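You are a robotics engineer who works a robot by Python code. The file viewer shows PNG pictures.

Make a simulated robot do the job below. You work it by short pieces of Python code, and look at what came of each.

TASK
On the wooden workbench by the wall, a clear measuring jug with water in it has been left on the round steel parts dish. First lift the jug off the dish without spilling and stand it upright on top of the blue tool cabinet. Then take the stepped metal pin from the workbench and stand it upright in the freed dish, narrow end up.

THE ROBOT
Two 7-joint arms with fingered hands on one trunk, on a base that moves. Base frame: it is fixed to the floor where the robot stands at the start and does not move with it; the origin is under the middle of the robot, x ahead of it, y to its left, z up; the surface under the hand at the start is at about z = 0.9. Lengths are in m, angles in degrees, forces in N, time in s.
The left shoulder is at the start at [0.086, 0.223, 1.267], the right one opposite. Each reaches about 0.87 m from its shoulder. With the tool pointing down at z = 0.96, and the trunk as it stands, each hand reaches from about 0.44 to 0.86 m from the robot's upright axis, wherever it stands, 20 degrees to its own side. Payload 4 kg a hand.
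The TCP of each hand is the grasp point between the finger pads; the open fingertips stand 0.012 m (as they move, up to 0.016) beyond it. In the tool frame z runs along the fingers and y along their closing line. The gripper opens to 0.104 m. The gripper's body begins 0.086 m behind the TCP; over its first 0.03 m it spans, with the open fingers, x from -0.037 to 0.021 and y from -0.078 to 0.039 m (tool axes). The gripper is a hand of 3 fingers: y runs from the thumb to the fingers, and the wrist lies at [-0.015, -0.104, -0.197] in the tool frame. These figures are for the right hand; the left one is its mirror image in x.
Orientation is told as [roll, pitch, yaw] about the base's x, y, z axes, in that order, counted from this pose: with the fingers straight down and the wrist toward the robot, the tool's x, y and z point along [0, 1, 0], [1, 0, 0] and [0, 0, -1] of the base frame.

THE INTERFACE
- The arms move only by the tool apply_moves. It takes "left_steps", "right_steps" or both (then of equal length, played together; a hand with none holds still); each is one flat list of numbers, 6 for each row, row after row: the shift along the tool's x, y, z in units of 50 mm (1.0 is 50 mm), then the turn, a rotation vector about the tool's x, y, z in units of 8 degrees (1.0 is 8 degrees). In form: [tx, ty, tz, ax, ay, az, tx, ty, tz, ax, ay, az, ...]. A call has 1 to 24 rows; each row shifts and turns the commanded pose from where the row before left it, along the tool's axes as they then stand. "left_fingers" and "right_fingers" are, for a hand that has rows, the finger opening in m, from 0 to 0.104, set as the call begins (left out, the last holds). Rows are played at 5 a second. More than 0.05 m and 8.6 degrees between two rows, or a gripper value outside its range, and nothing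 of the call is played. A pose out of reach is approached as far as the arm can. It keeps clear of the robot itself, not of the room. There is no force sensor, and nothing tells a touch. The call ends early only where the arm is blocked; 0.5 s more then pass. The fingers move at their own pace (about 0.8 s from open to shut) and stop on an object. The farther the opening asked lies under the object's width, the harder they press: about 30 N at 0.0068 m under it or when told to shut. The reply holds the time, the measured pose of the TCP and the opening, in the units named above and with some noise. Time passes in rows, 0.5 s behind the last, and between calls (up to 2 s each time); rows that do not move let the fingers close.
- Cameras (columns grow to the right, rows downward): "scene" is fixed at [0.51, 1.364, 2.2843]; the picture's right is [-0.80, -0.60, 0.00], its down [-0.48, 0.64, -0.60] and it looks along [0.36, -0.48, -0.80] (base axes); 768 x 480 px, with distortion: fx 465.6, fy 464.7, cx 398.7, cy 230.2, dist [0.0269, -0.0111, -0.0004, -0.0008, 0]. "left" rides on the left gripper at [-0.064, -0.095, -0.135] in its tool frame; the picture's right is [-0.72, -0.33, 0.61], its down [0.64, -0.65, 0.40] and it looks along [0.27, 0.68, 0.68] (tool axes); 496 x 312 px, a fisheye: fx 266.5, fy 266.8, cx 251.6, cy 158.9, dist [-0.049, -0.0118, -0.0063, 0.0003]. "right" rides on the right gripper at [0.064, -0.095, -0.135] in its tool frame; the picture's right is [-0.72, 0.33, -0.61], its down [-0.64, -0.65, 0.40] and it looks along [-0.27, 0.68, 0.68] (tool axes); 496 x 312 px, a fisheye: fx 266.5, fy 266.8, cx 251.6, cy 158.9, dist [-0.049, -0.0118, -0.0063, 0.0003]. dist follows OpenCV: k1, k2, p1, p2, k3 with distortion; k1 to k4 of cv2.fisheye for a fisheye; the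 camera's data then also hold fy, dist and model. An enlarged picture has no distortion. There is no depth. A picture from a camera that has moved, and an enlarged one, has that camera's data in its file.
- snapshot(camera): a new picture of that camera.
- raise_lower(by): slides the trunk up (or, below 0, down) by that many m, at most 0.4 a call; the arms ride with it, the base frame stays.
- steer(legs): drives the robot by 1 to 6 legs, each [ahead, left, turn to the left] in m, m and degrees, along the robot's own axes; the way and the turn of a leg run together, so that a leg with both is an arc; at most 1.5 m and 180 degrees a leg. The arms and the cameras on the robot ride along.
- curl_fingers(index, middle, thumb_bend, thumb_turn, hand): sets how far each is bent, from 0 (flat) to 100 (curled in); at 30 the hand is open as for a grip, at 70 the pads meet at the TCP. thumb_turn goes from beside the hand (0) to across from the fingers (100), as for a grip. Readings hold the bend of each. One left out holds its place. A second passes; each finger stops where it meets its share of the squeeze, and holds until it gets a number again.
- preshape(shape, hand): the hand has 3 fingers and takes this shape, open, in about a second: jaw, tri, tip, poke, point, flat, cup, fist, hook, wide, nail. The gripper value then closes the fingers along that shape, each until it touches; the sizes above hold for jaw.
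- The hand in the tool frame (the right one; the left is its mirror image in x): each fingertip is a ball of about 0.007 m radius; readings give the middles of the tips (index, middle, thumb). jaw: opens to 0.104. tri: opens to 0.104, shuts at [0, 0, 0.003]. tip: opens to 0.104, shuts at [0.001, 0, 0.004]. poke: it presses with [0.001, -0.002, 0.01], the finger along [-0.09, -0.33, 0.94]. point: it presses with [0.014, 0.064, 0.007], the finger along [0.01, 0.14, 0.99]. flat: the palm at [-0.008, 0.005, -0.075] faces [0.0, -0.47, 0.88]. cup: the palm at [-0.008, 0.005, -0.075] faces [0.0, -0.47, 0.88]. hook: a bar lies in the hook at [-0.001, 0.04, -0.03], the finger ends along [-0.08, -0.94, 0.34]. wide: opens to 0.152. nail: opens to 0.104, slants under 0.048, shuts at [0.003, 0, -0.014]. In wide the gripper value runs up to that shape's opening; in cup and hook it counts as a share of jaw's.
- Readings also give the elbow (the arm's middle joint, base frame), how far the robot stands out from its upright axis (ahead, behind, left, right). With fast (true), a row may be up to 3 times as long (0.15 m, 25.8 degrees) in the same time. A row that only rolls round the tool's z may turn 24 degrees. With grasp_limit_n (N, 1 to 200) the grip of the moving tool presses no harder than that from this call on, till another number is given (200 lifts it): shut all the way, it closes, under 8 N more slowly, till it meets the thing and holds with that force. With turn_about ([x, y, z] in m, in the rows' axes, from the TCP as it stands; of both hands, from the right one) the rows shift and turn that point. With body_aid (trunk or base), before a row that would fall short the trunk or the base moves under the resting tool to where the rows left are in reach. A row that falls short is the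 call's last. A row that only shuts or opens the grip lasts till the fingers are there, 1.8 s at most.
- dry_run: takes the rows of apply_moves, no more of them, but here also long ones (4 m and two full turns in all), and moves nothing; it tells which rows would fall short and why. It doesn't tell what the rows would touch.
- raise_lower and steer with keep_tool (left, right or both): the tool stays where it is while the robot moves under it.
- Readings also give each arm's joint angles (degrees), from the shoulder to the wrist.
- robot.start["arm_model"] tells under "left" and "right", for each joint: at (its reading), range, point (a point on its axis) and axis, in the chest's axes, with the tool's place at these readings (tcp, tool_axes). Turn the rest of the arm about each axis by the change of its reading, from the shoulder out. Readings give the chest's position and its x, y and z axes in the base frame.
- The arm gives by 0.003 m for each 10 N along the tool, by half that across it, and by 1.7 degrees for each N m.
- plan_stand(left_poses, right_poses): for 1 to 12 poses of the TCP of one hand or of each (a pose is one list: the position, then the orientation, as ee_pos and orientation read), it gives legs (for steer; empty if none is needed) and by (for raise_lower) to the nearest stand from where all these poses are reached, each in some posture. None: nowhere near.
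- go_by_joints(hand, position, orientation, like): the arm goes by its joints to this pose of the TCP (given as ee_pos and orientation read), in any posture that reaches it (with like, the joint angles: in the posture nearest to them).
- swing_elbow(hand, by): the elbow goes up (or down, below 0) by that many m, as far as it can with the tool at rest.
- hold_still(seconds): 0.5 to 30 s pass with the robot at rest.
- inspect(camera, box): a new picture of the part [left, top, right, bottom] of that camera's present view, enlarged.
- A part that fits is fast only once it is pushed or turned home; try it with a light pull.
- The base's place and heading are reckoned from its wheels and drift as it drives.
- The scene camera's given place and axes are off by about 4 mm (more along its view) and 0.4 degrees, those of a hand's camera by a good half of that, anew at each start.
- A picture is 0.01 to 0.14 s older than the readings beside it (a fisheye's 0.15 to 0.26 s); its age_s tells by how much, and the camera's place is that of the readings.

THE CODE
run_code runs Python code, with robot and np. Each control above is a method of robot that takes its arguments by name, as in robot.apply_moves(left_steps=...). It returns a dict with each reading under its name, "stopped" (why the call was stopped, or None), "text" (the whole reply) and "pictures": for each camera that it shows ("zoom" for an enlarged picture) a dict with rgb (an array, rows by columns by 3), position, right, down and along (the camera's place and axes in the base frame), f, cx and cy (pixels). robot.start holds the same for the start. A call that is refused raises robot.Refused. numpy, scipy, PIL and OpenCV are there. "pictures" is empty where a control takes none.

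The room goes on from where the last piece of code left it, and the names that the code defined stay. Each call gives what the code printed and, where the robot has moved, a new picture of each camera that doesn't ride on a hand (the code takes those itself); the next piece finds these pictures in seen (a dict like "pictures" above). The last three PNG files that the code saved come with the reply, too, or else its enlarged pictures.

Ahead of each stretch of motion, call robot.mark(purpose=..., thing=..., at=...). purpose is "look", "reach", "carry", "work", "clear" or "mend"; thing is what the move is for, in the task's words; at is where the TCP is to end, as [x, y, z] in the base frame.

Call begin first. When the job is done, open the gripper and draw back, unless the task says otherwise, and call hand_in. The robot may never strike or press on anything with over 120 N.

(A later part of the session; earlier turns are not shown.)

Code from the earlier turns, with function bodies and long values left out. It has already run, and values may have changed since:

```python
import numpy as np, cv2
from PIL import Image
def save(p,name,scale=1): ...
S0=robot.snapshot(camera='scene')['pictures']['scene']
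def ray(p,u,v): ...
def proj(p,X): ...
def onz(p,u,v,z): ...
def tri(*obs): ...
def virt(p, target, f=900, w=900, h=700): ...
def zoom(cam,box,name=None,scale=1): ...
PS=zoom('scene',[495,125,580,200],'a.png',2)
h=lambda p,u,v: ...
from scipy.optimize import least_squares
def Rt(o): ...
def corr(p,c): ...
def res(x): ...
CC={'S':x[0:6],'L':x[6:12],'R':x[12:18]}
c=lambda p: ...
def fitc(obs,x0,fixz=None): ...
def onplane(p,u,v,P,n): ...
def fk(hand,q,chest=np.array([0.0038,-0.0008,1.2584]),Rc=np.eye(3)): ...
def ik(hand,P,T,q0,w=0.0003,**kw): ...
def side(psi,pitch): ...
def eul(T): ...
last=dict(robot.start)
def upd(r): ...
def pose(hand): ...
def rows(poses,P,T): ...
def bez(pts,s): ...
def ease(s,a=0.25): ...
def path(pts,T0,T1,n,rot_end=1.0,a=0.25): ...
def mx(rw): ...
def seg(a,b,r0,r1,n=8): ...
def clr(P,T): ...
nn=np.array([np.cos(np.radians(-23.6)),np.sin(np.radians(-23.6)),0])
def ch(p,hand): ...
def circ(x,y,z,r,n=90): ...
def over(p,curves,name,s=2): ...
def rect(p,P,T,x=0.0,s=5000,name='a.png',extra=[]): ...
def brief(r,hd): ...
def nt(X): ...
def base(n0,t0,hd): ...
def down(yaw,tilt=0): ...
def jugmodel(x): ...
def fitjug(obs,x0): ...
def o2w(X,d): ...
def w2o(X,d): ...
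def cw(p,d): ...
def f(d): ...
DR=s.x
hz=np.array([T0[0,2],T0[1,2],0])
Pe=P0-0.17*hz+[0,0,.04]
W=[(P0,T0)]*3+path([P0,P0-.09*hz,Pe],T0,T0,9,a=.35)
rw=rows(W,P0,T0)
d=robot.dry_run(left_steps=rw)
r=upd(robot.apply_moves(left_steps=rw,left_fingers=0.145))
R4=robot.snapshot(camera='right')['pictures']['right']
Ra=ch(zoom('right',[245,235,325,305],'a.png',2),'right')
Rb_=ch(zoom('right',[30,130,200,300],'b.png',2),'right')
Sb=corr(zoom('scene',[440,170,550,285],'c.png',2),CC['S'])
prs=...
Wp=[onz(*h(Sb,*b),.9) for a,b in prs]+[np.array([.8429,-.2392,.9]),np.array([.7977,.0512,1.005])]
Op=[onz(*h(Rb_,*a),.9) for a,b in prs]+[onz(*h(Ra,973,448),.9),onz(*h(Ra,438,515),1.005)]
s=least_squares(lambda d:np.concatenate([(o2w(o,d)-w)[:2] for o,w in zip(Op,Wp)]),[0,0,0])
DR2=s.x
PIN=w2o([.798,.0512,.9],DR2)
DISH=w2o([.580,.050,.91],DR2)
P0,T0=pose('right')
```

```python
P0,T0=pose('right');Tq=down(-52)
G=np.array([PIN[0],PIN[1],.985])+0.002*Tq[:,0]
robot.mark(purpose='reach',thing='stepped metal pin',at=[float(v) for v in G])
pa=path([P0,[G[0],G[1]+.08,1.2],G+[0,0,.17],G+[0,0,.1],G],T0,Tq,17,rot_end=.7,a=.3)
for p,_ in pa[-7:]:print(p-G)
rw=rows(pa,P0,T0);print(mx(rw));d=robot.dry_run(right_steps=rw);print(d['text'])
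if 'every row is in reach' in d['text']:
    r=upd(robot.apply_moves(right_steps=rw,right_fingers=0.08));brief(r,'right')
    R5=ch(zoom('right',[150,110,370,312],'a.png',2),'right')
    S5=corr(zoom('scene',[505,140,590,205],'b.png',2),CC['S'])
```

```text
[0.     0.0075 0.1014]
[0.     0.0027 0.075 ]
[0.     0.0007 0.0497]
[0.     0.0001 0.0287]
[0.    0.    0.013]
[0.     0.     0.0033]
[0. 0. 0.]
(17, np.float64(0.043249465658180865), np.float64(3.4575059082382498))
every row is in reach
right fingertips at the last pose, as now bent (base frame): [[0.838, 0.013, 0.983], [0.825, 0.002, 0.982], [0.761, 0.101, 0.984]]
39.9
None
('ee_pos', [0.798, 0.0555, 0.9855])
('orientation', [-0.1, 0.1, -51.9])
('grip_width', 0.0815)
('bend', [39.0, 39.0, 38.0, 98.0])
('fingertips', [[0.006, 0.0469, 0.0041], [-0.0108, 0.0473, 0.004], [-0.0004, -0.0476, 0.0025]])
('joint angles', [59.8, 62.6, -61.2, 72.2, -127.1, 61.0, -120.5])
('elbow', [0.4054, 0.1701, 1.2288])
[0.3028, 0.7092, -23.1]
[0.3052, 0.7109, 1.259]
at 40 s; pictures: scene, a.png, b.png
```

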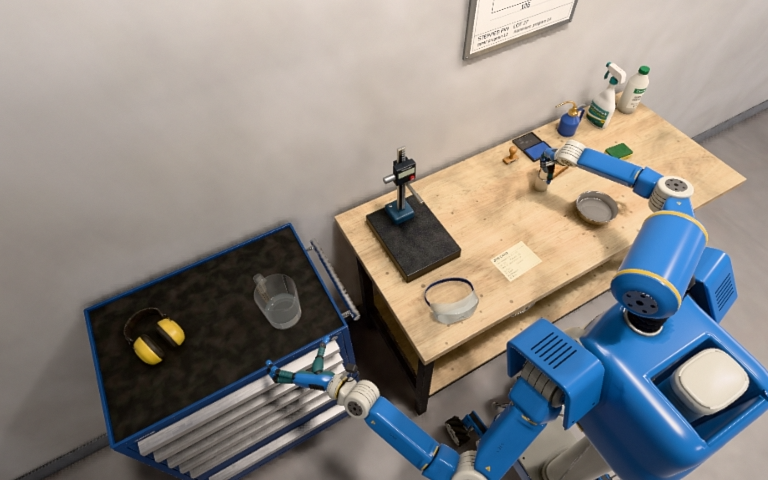

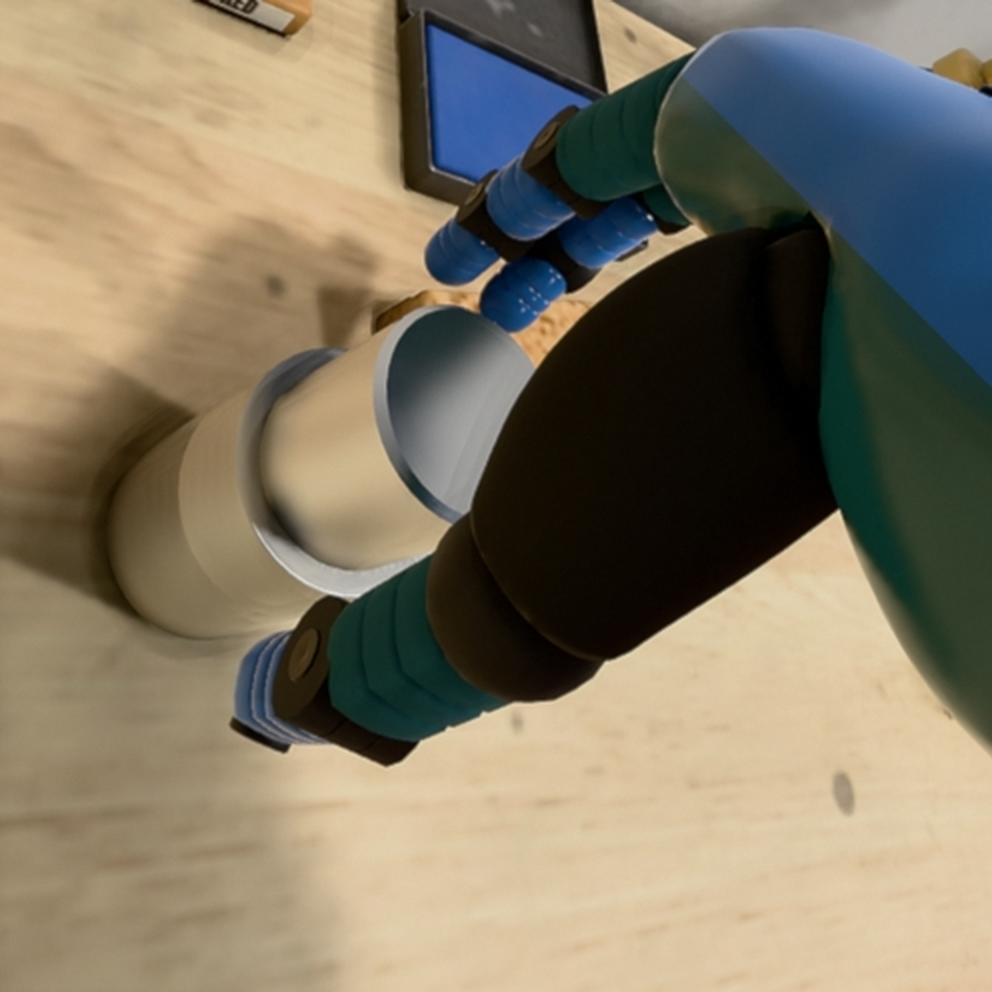

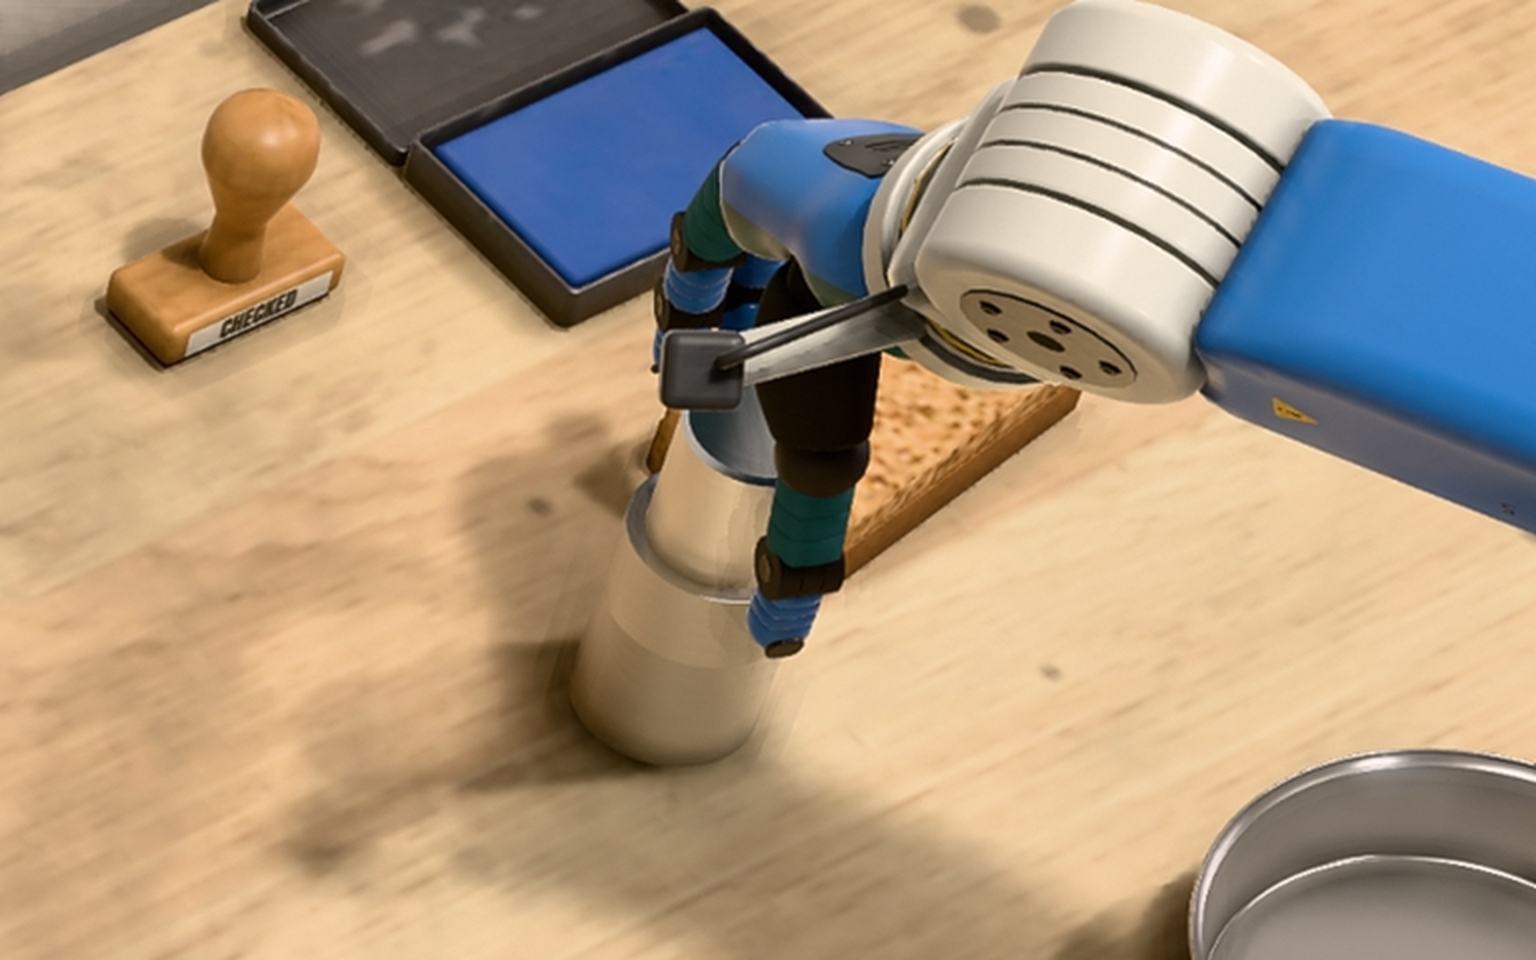

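```python
P,T=pose('right')
def fitpin(p,top,step,bot,x0,zb=None):
    def f(x):
        r=[]
        for pts,hh,rad in((top,.103,.020),(step,.065,.025),(bot,0.001,.025)):
            for q in pts: r.append(np.linalg.norm(onz(*h(p,*q),x[2]+hh)[:2]-x[:2])-rad)
        return np.array(r)*1000
    s=least_squares(f,x0);return s.x,s.fun.round(1)
xp,e=fitpin(R5,[(374,385),(385,335),(435,306),(395,465),(445,520),(500,326)],[(237,440),(260,380),(320,348),(258,535),(330,595)],[(109,530),(135,605),(200,638),(125,478)],[.796,.054,.9]);print(xp,e,T.T@(xp-P))
print([ (proj(R5,P+T@np.array(q))*2).round() for q in last['right_fingertips']])
```

```text
[0.7968 0.057  0.9008] [-0.1  0.5 -0.3 -0.3  0.1  0.1  0.1  0.3 -0.1  0.   0.2 -0.  -0.1 -0.1 -0.4] [ 0.0001 -0.0018  0.0847]
[array([[454., 253.]]), array([[508., 299.]]), array([[297., 679.]])]
at 40 s; pictures: none, as the robot has not moved
```

```python
r=upd(robot.apply_moves(right_steps=[0.035,-0.03,0.01,0,0,0]+[0]*6*5,right_fingers=0.0,grasp_limit_n=40));brief(r,'right')
R6=ch(zoom('right',[150,110,370,312],'a.png',2),'right')
if 0.034<r['right_grip_width']<0.046:
    Pq,Tq0=pose('right')
    robot.mark(purpose='carry',thing='stepped metal pin',at=[float(DISH[0]),float(DISH[1]),.995])
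    r=upd(robot.apply_moves(right_steps=rows(path([Pq,Pq+[0,0,.02]],Tq0,Tq0,4,a=.4),Pq,Tq0)));brief(r,'right')
    R7=ch(zoom('right',[150,110,370,312],'b.png',2),'right')
    S7=corr(zoom('scene',[505,140,590,205],'c.png',2),CC['S'])
```

```text
41.5
None
('ee_pos', [0.7986, 0.0583, 0.9852])
('orientation', [-0.1, 0.1, -51.9])
('grip_width', 0.0402)
('bend', [55.0, 57.0, 53.0, 100.0])
('fingertips', [[0.006, 0.0264, 0.004], [-0.0105, 0.0244, 0.0061], [-0.0001, -0.0312, 0.0026]])
('joint angles', [59.8, 62.6, -61.3, 72.6, -127.2, 61.2, -120.1])
('elbow', [0.4054, 0.1701, 1.2288])
[0.3028, 0.7092, -23.1]
[0.3053, 0.7108, 1.259]
43.6
None
('ee_pos', [0.7982, 0.0566, 1.0062])
('orientation', [-0.1, 0.0, -52.2])
('grip_width', 0.0269)
('bend', [58.0, 59.0, 57.0, 100.0])
('fingertips', [[0.0078, 0.0217, 0.0046], [-0.0114, 0.0226, 0.004], [-0.0002, -0.0247, 0.0027]])
('joint angles', [61.2, 63.8, -60.7, 73.9, -125.9, 63.1, -120.8])
('elbow', [0.4024, 0.1732, 1.2362])
[0.3028, 0.7092, -23.1]
[0.3067, 0.7093, 1.2598]
at 44 s; pictures: scene, a.png, b.png, c.png
```

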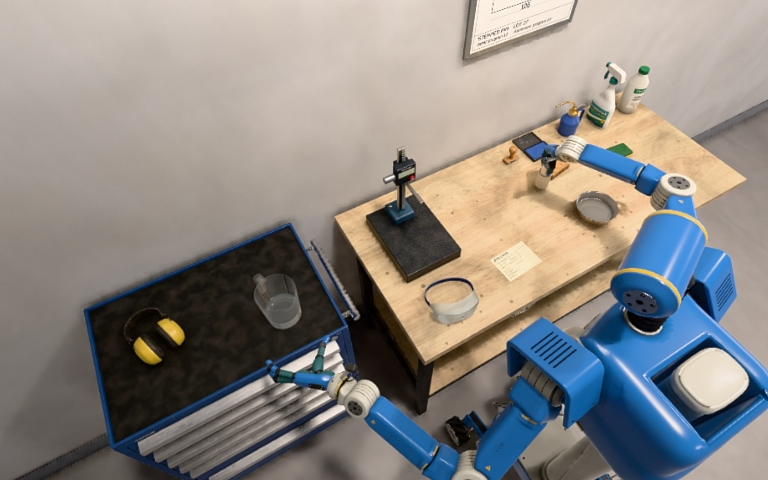

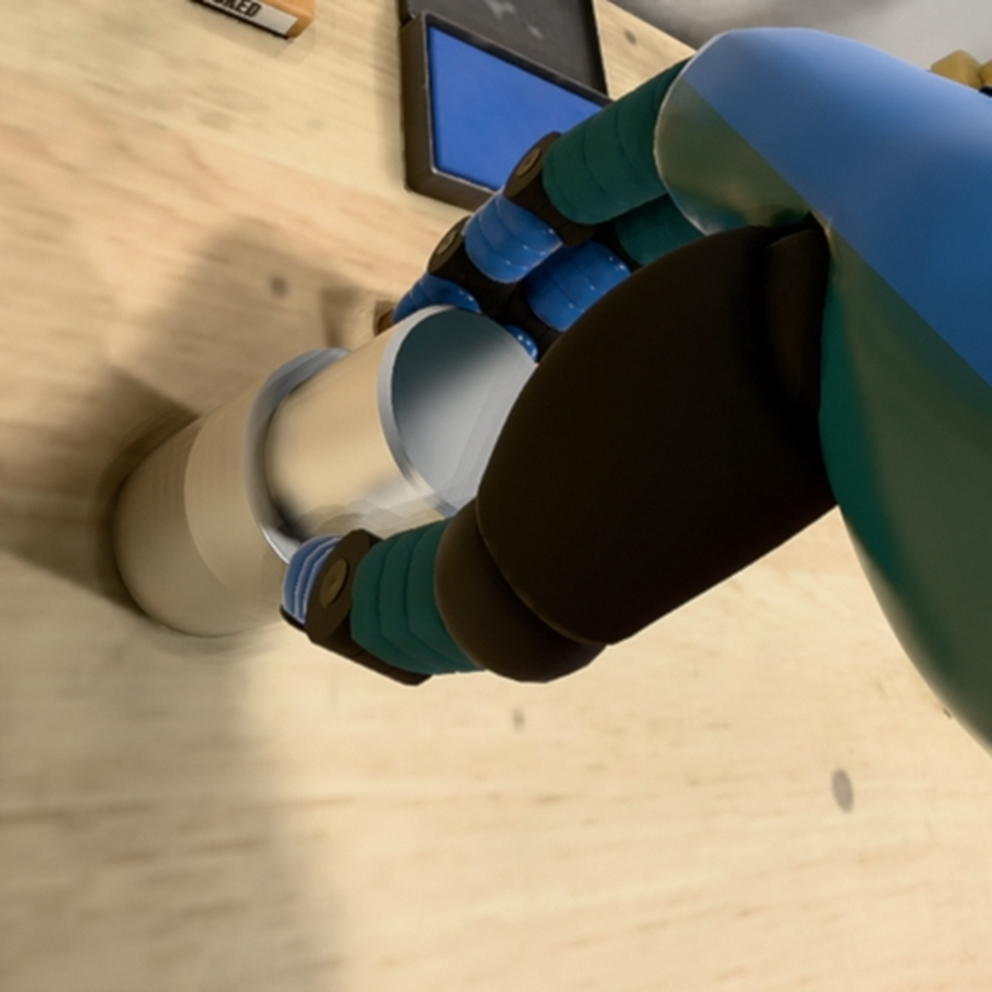

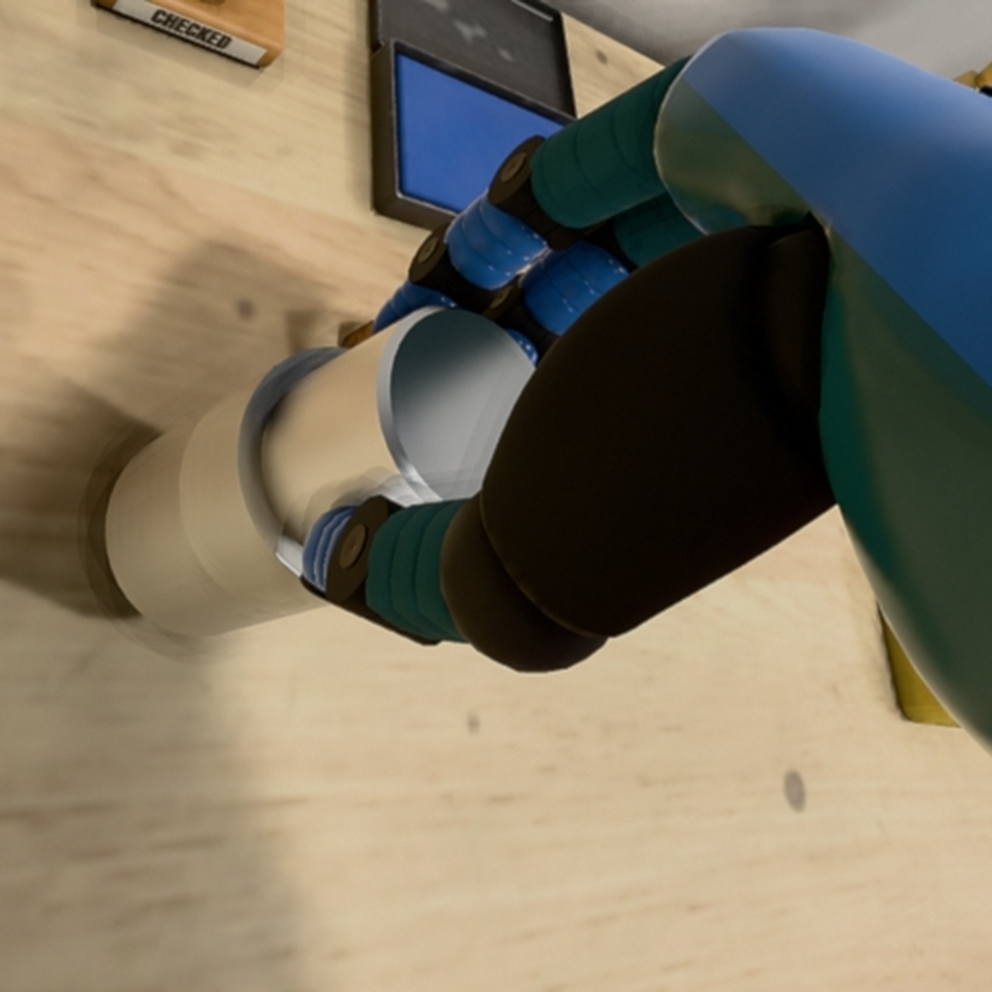

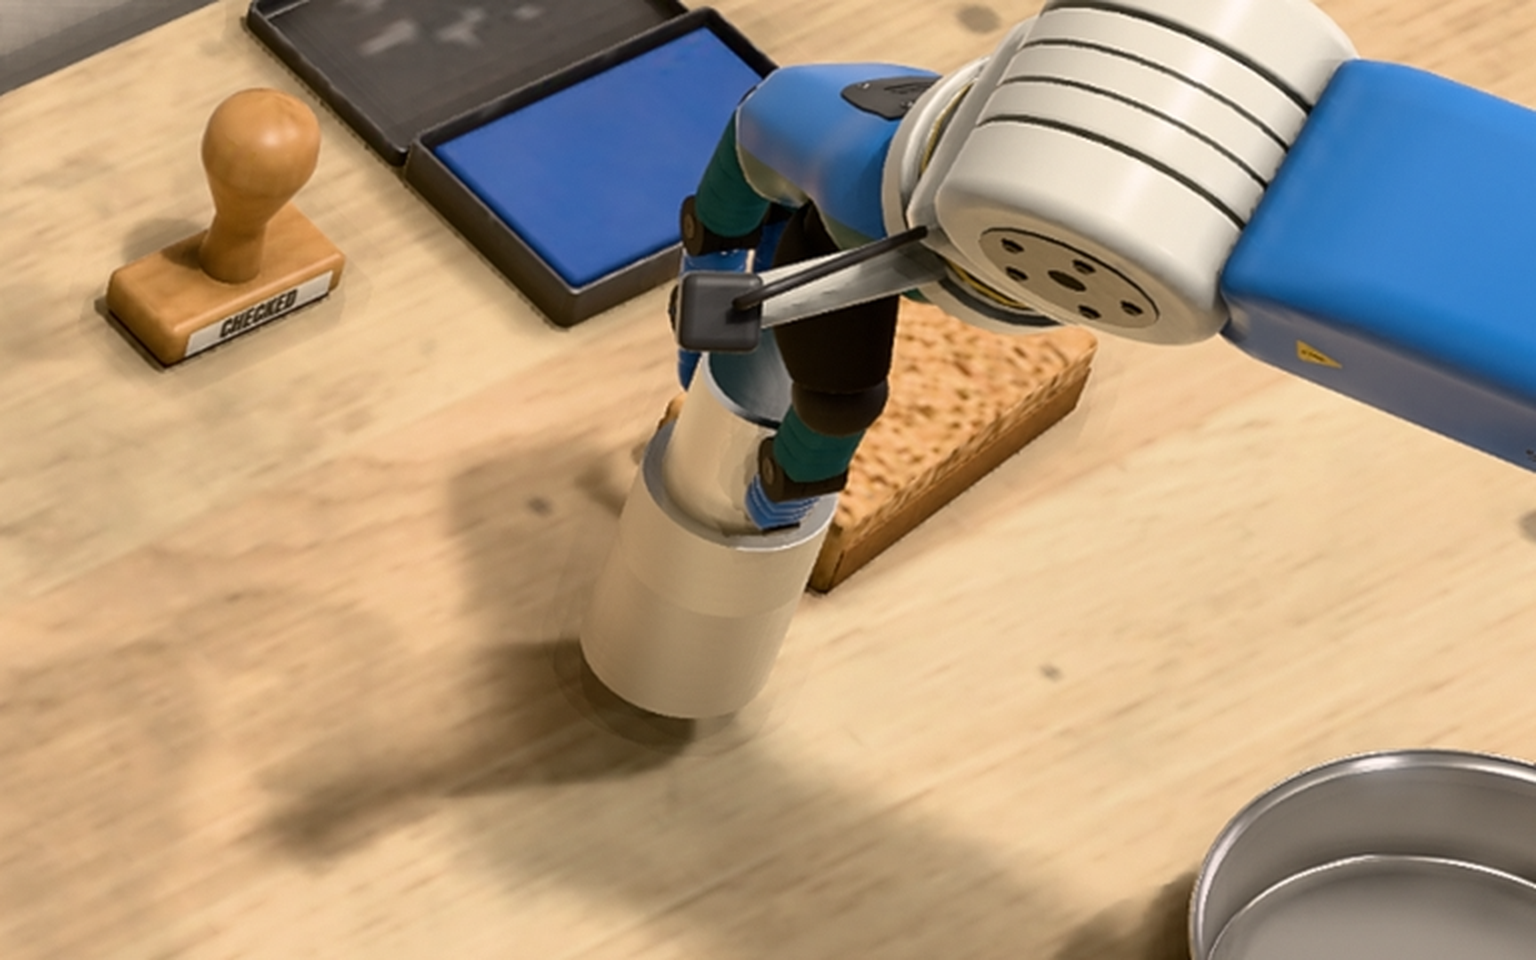

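```python
P0,T0=pose('right')
Q=np.array([DISH[0]+.001,DISH[1]+.002,1.005])
pa=path([P0,P0+[0,0,.09],[.69,.055,1.06],Q+[0,0,.085],Q+[0,0,.07],Q],T0,T0,16,a=.3)
for p,_ in pa: print(round(np.linalg.norm((p-DISH)[:2]),3),round(p[2]-.085,3))
rw=rows(pa,P0,T0);print(mx(rw));d=robot.dry_run(right_steps=rw);print(d['text'])
ok=all(p[2]-.085>.957 for p,_ in pa if .03<np.linalg.norm((p-DISH)[:2])<.12)
if ok and 'every row is in reach' in d['text']:
    r=upd(robot.apply_moves(right_steps=rw));brief(r,'right')
    R8=ch(zoom('right',[150,110,370,312],'a.png',2),'right')
    S8=corr(zoom('scene',[560,165,645,235],'b.png',2),CC['S'])
```

```text
0.22 0.925
0.219 0.936
0.213 0.951
0.2 0.966
0.175 0.978
0.143 0.985
0.109 0.988
0.077 0.989
0.049 0.988
0.027 0.983
0.012 0.974
0.005 0.96
0.003 0.946
0.002 0.932
0.002 0.923
0.002 0.92
(16, np.float64(0.03404833363166383), np.float64(5.129944985679836e-15))
every row is in reach
right fingertips at the last pose, as now bent (base frame): [[0.599, 0.043, 1.0], [0.584, 0.031, 1.0], [0.564, 0.075, 1.001]]
48.0
None
('ee_pos', [0.5796, 0.0549, 1.005])
('orientation', [-0.2, 0.1, -52.0])
('grip_width', 0.0272)
('bend', [58.0, 59.0, 56.0, 100.0])
('fingertips', [[0.0058, 0.022, 0.0039], [-0.0114, 0.0226, 0.004], [0.0008, -0.0245, 0.0026]])
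('joint angles', [39.8, 102.6, -59.5, 112.0, -123.1, 47.6, -107.8])
('elbow', [0.2094, 0.1706, 1.3304])
[0.3028, 0.7092, -23.1]
[0.3046, 0.7093, 1.2598]
at 48 s; pictures: scene, a.png, b.png
```

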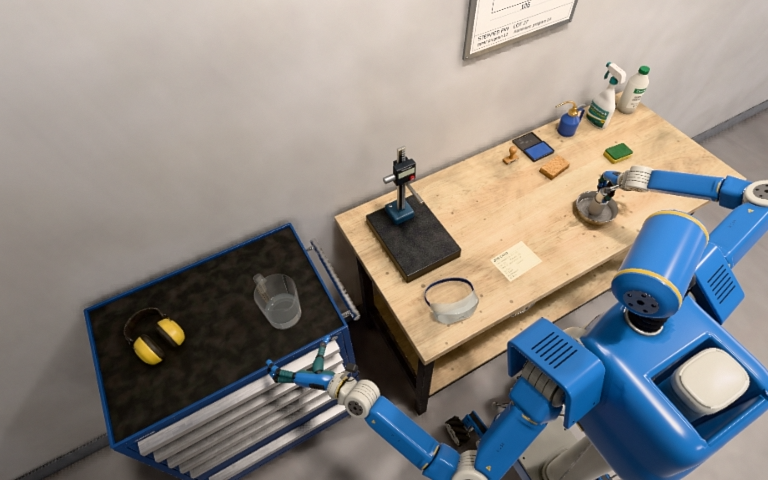

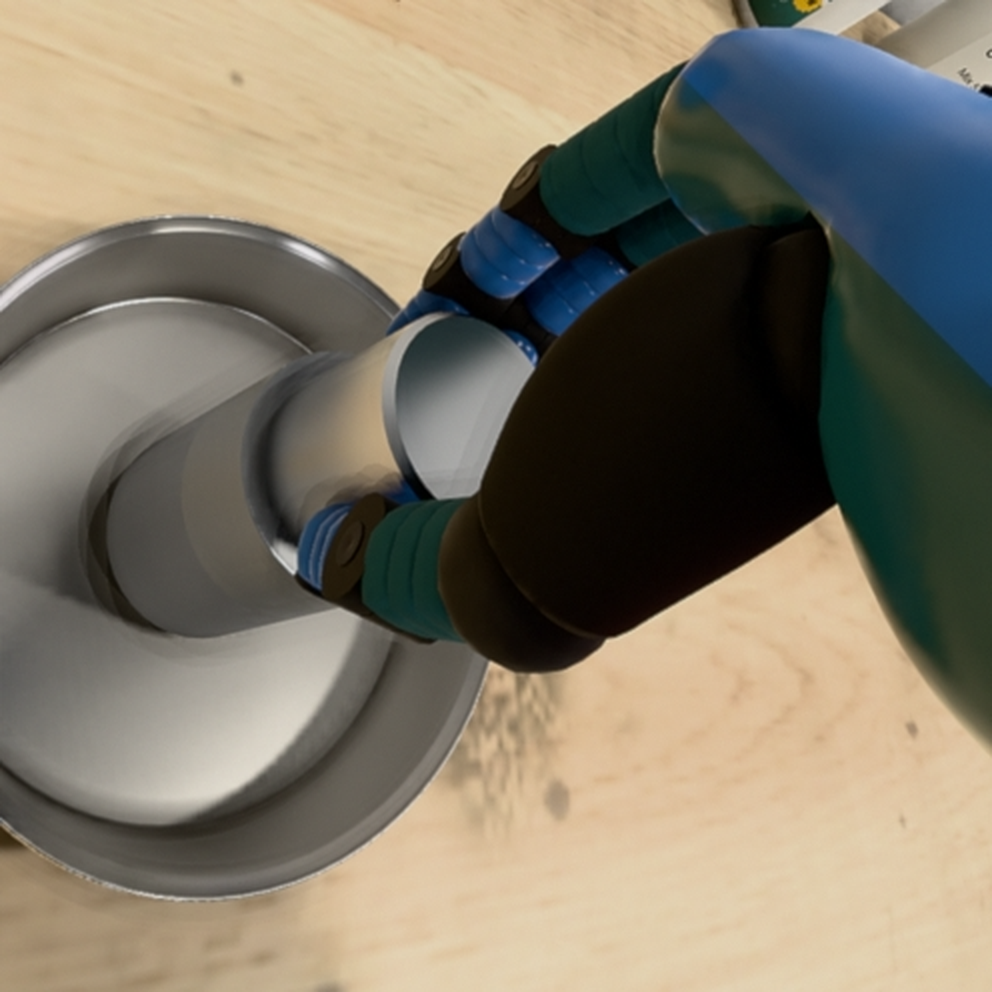

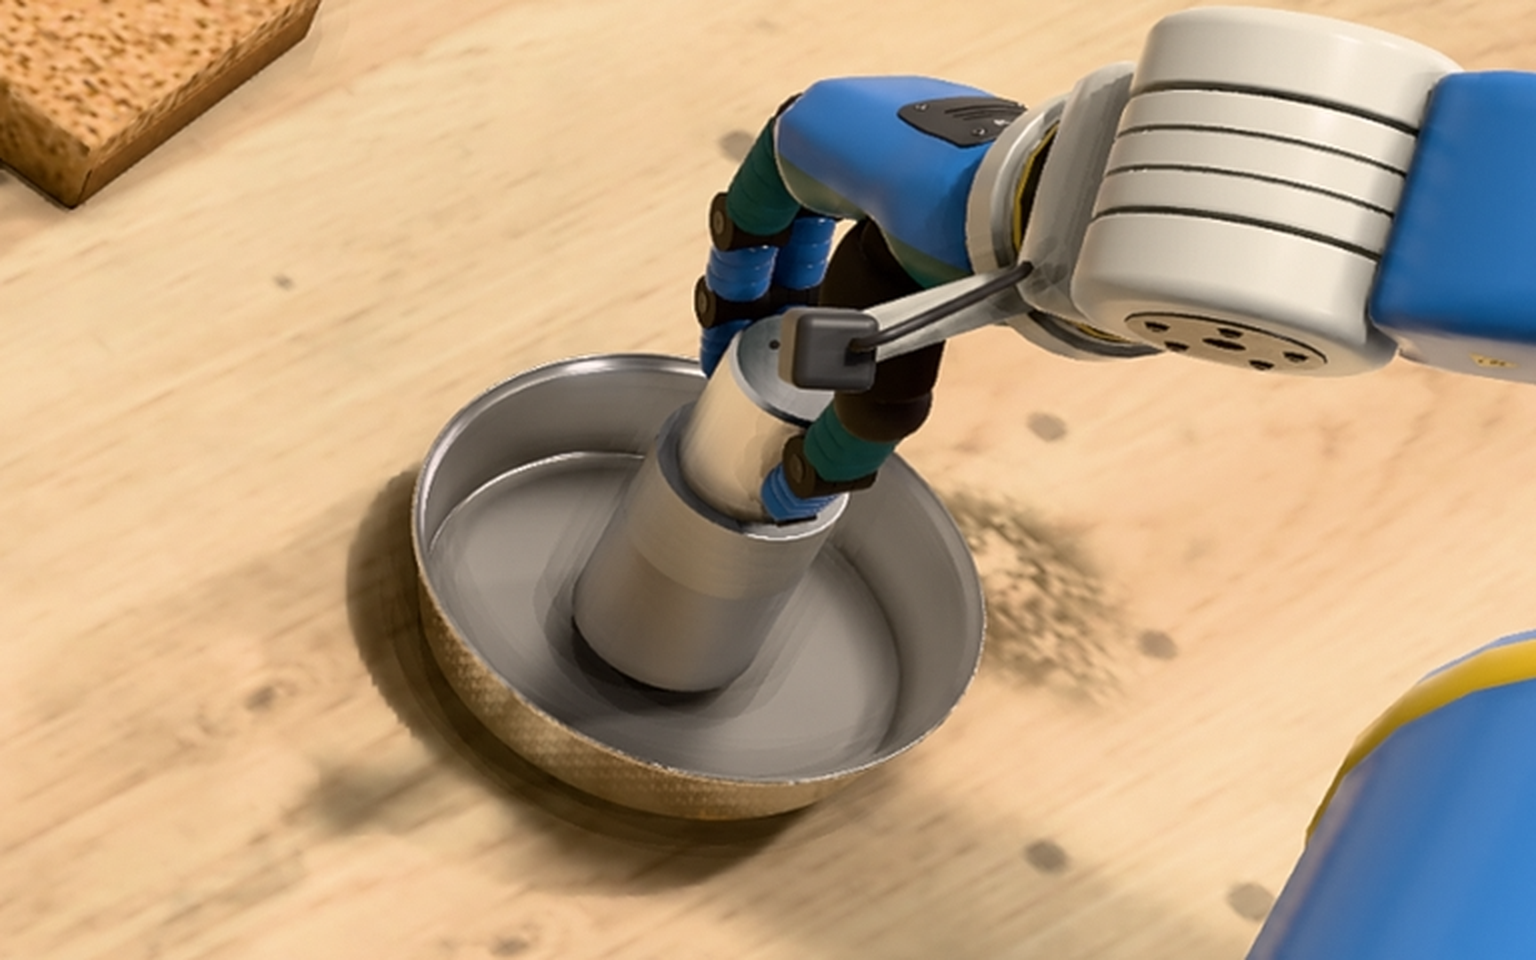

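```python
P0,T0=pose('right')
E=[(P0+[0,0,-d],T0) for d in (.003,.007,.0105,.0125)]
r=upd(robot.apply_moves(right_steps=rows(E,P0,T0)));brief(r,'right')
R9=ch(zoom('right',[150,110,370,312],'a.png',2),'right')
S9=corr(zoom('scene',[560,165,645,235],'b.png',2),CC['S'])
```

```text
49.1
None
('ee_pos', [0.5805, 0.0574, 0.9991])
('orientation', [-0.1, -0.4, -52.0])
('grip_width', 0.0272)
('bend', [59.0, 59.0, 56.0, 100.0])
('fingertips', [[0.0058, 0.022, 0.0039], [-0.0114, 0.0226, 0.004], [0.0003, -0.0251, 0.0027]])
('joint angles', [39.2, 101.9, -59.6, 111.7, -124.7, 47.1, -106.8])
('elbow', [0.2082, 0.169, 1.3259])
[0.3029, 0.7092, -23.1]
[0.3037, 0.7121, 1.2602]
at 49 s; pictures: scene, a.png, b.png
```

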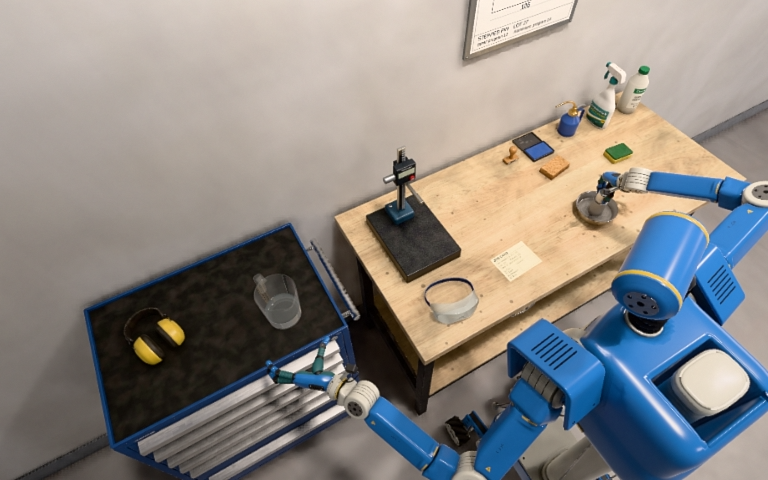

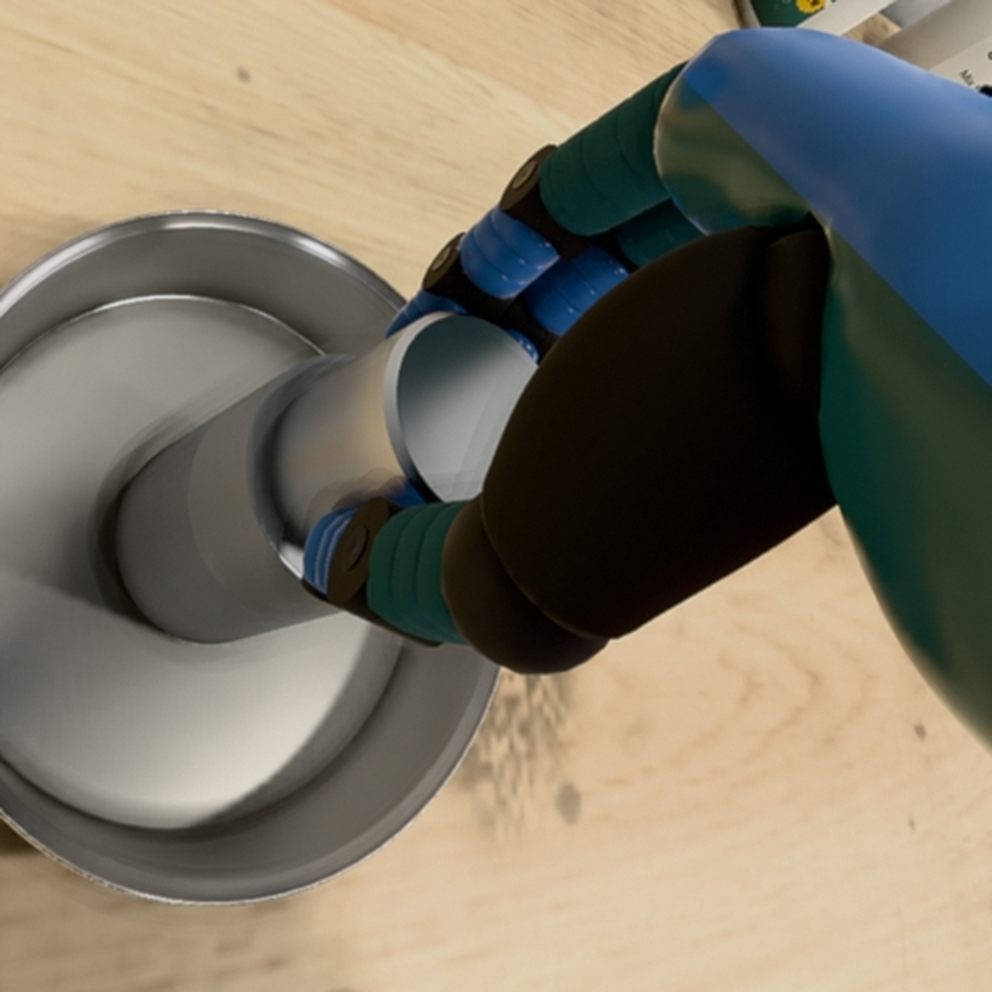

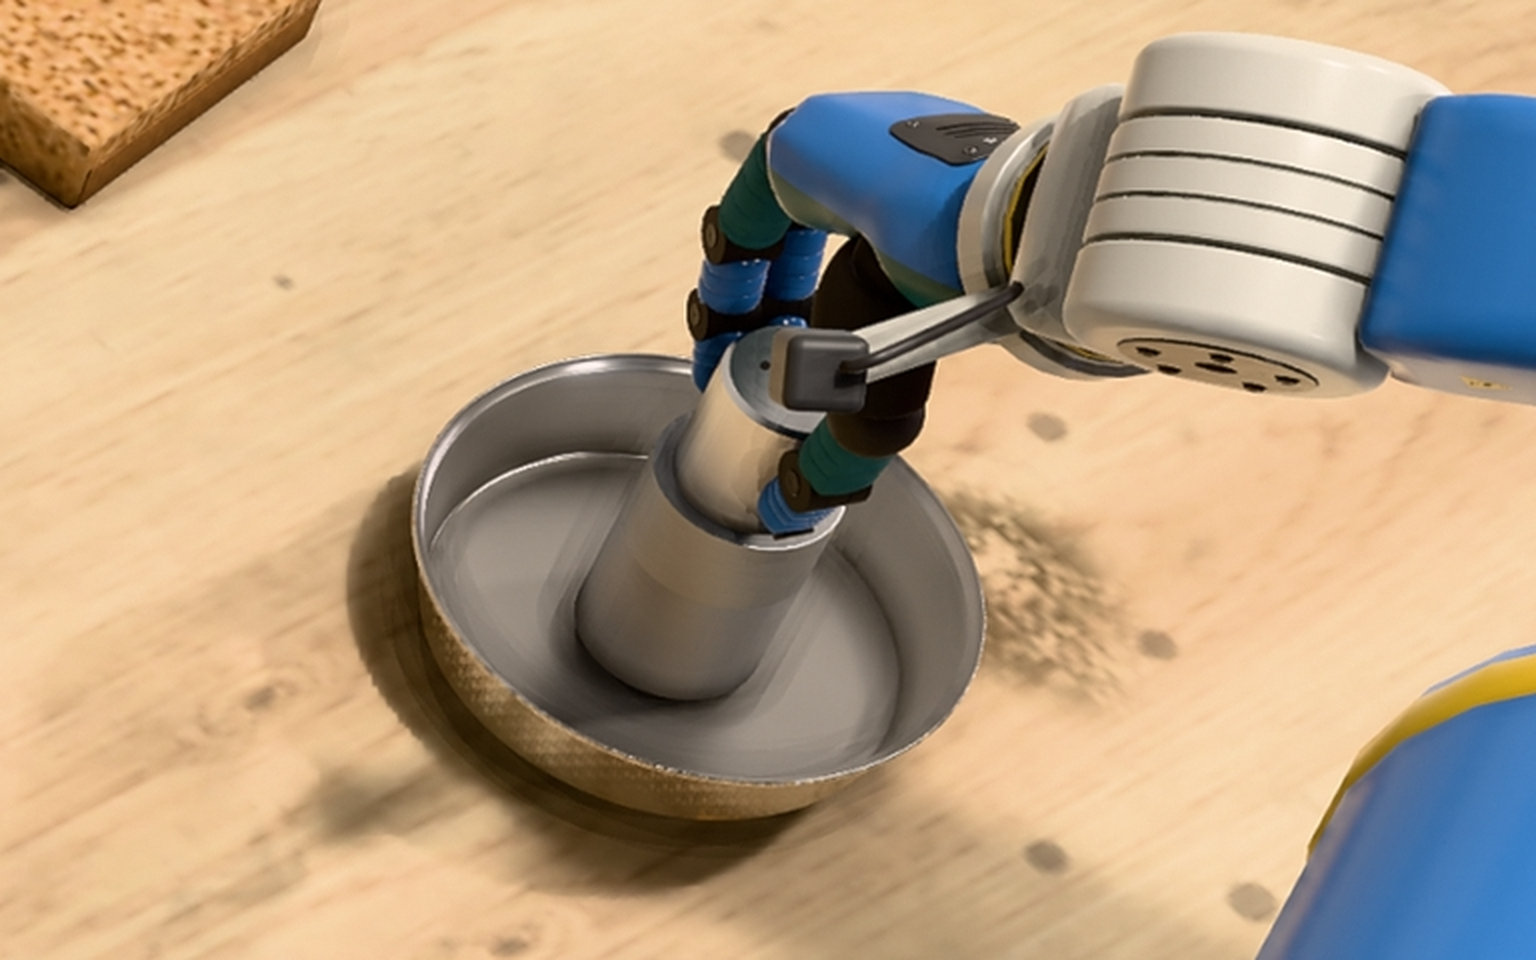

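```python
P0,T0=pose('right')
Pe=P0+[0,0,.17]-0.04*nn
robot.mark(purpose='clear',thing='stepped metal pin',at=[float(v) for v in Pe])
W=[(P0+[0,0,.002],T0),(P0+[0,0,.004],T0),(P0+[0,0,.005],T0),(P0+[0,0,.006],T0)]+path([P0+[0,0,.006],P0+[0,0,.12],Pe],T0,T0,8,a=.35)
rw=rows(W,P0,T0);print(mx(rw));d=robot.dry_run(right_steps=rw);print(d['text'])
r=upd(robot.apply_moves(right_steps=rw,right_fingers=0.09));brief(r,'right')
R10=ch(robot.snapshot(camera='right')['pictures']['right'],'right');save(R10,'a.png',2)
S10=corr(zoom('scene',[560,165,645,235]),CC['S'])
over(S10,[circ(.58,.05,.942,.075),circ(.58,.05,1.017,.02,30),circ(.58,.05,.914,.025,30)],'b.png')
Sf=robot.snapshot(camera='scene')['pictures']['scene']
Image.fromarray(np.vstack([S0['rgb'],Sf['rgb']])).save('c.png')
```

```text
(12, np.float64(0.03446988080961861), np.float64(5.68680062810008e-15))
every row is in reach
right fingertips at the last pose, as now bent (base frame): [[0.56, 0.055, 1.158], [0.548, 0.046, 1.158], [0.527, 0.089, 1.159]]
52.3
None
('ee_pos', [0.5419, 0.0703, 1.164])
('orientation', [-0.1, 0.1, -52.0])
('grip_width', 0.0905)
('bend', [35.0, 35.0, 35.0, 98.0])
('fingertips', [[0.0067, 0.0517, 0.0038], [-0.0108, 0.052, 0.0036], [-0.0002, -0.0532, 0.0028]])
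('joint angles', [47.8, 120.7, -50.5, 117.5, -96.5, 54.9, -124.4])
('elbow', [0.1585, 0.2204, 1.4063])
[0.3028, 0.7093, -23.1]
[0.3034, 0.7096, 1.2602]
at 52 s; pictures: scene, a.png, b.png, c.png
```

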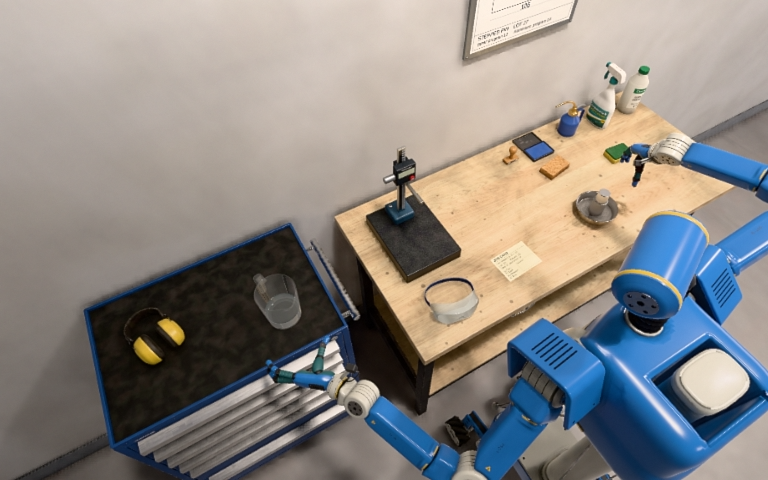

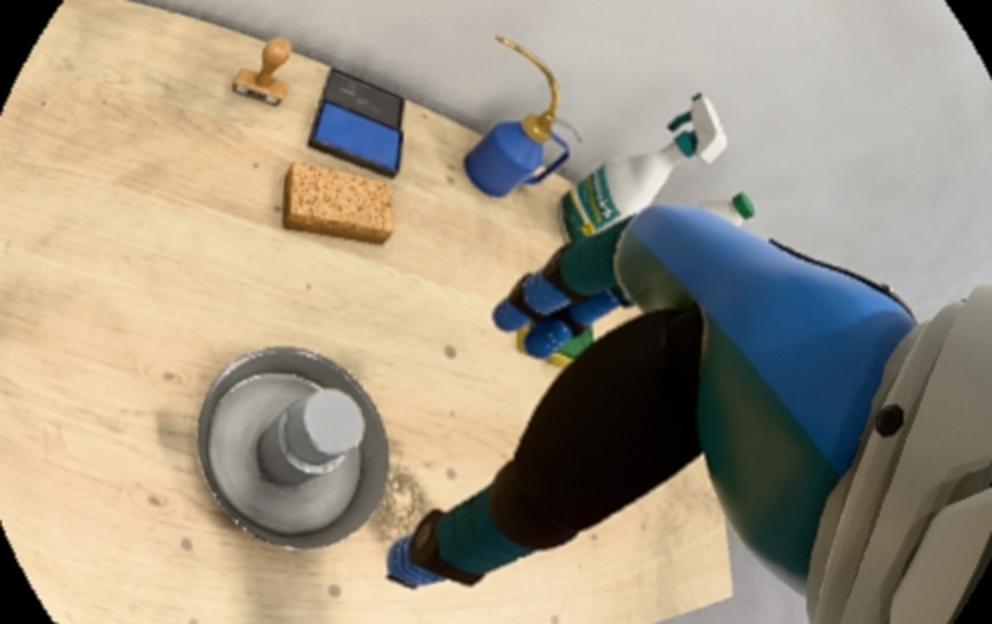

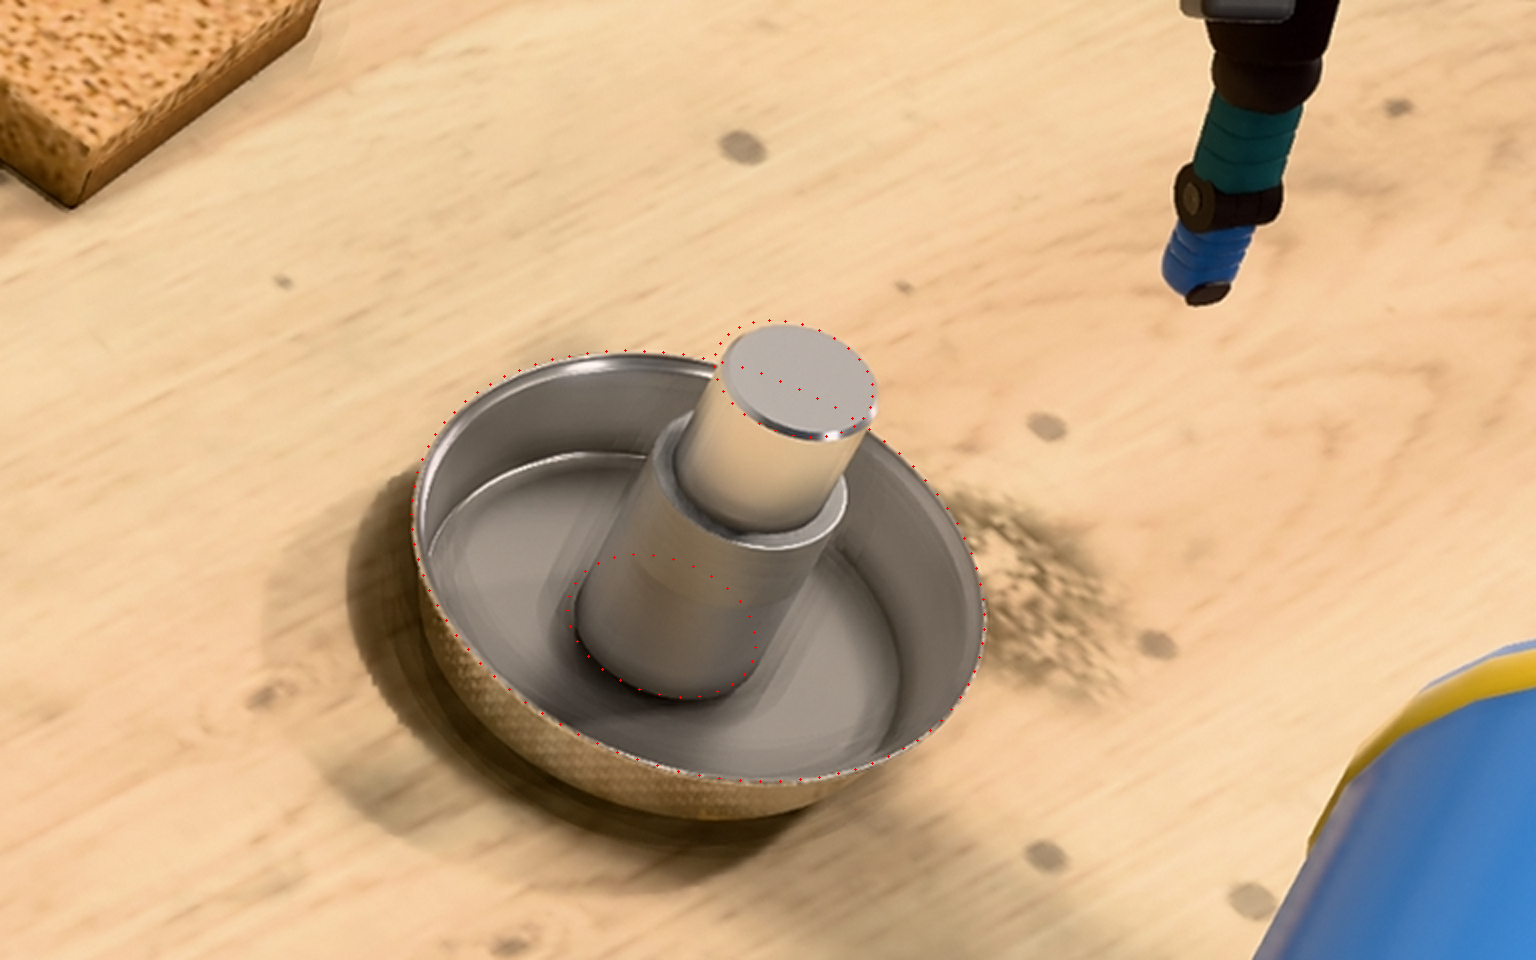

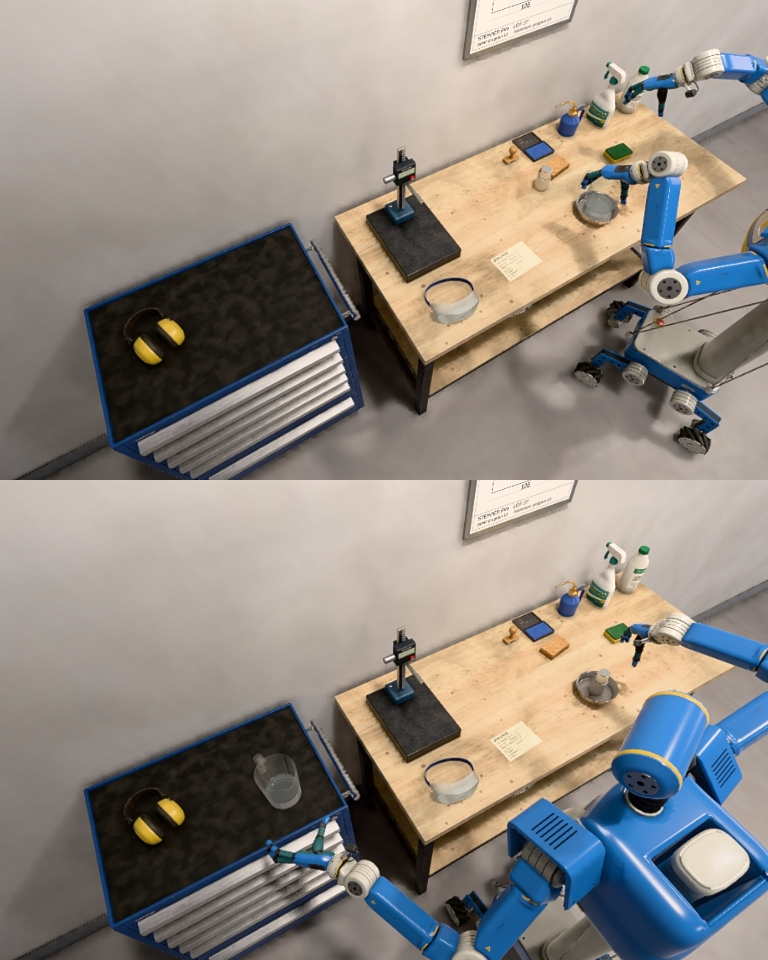

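Request:
hand_in()

```text
Handed in.
```

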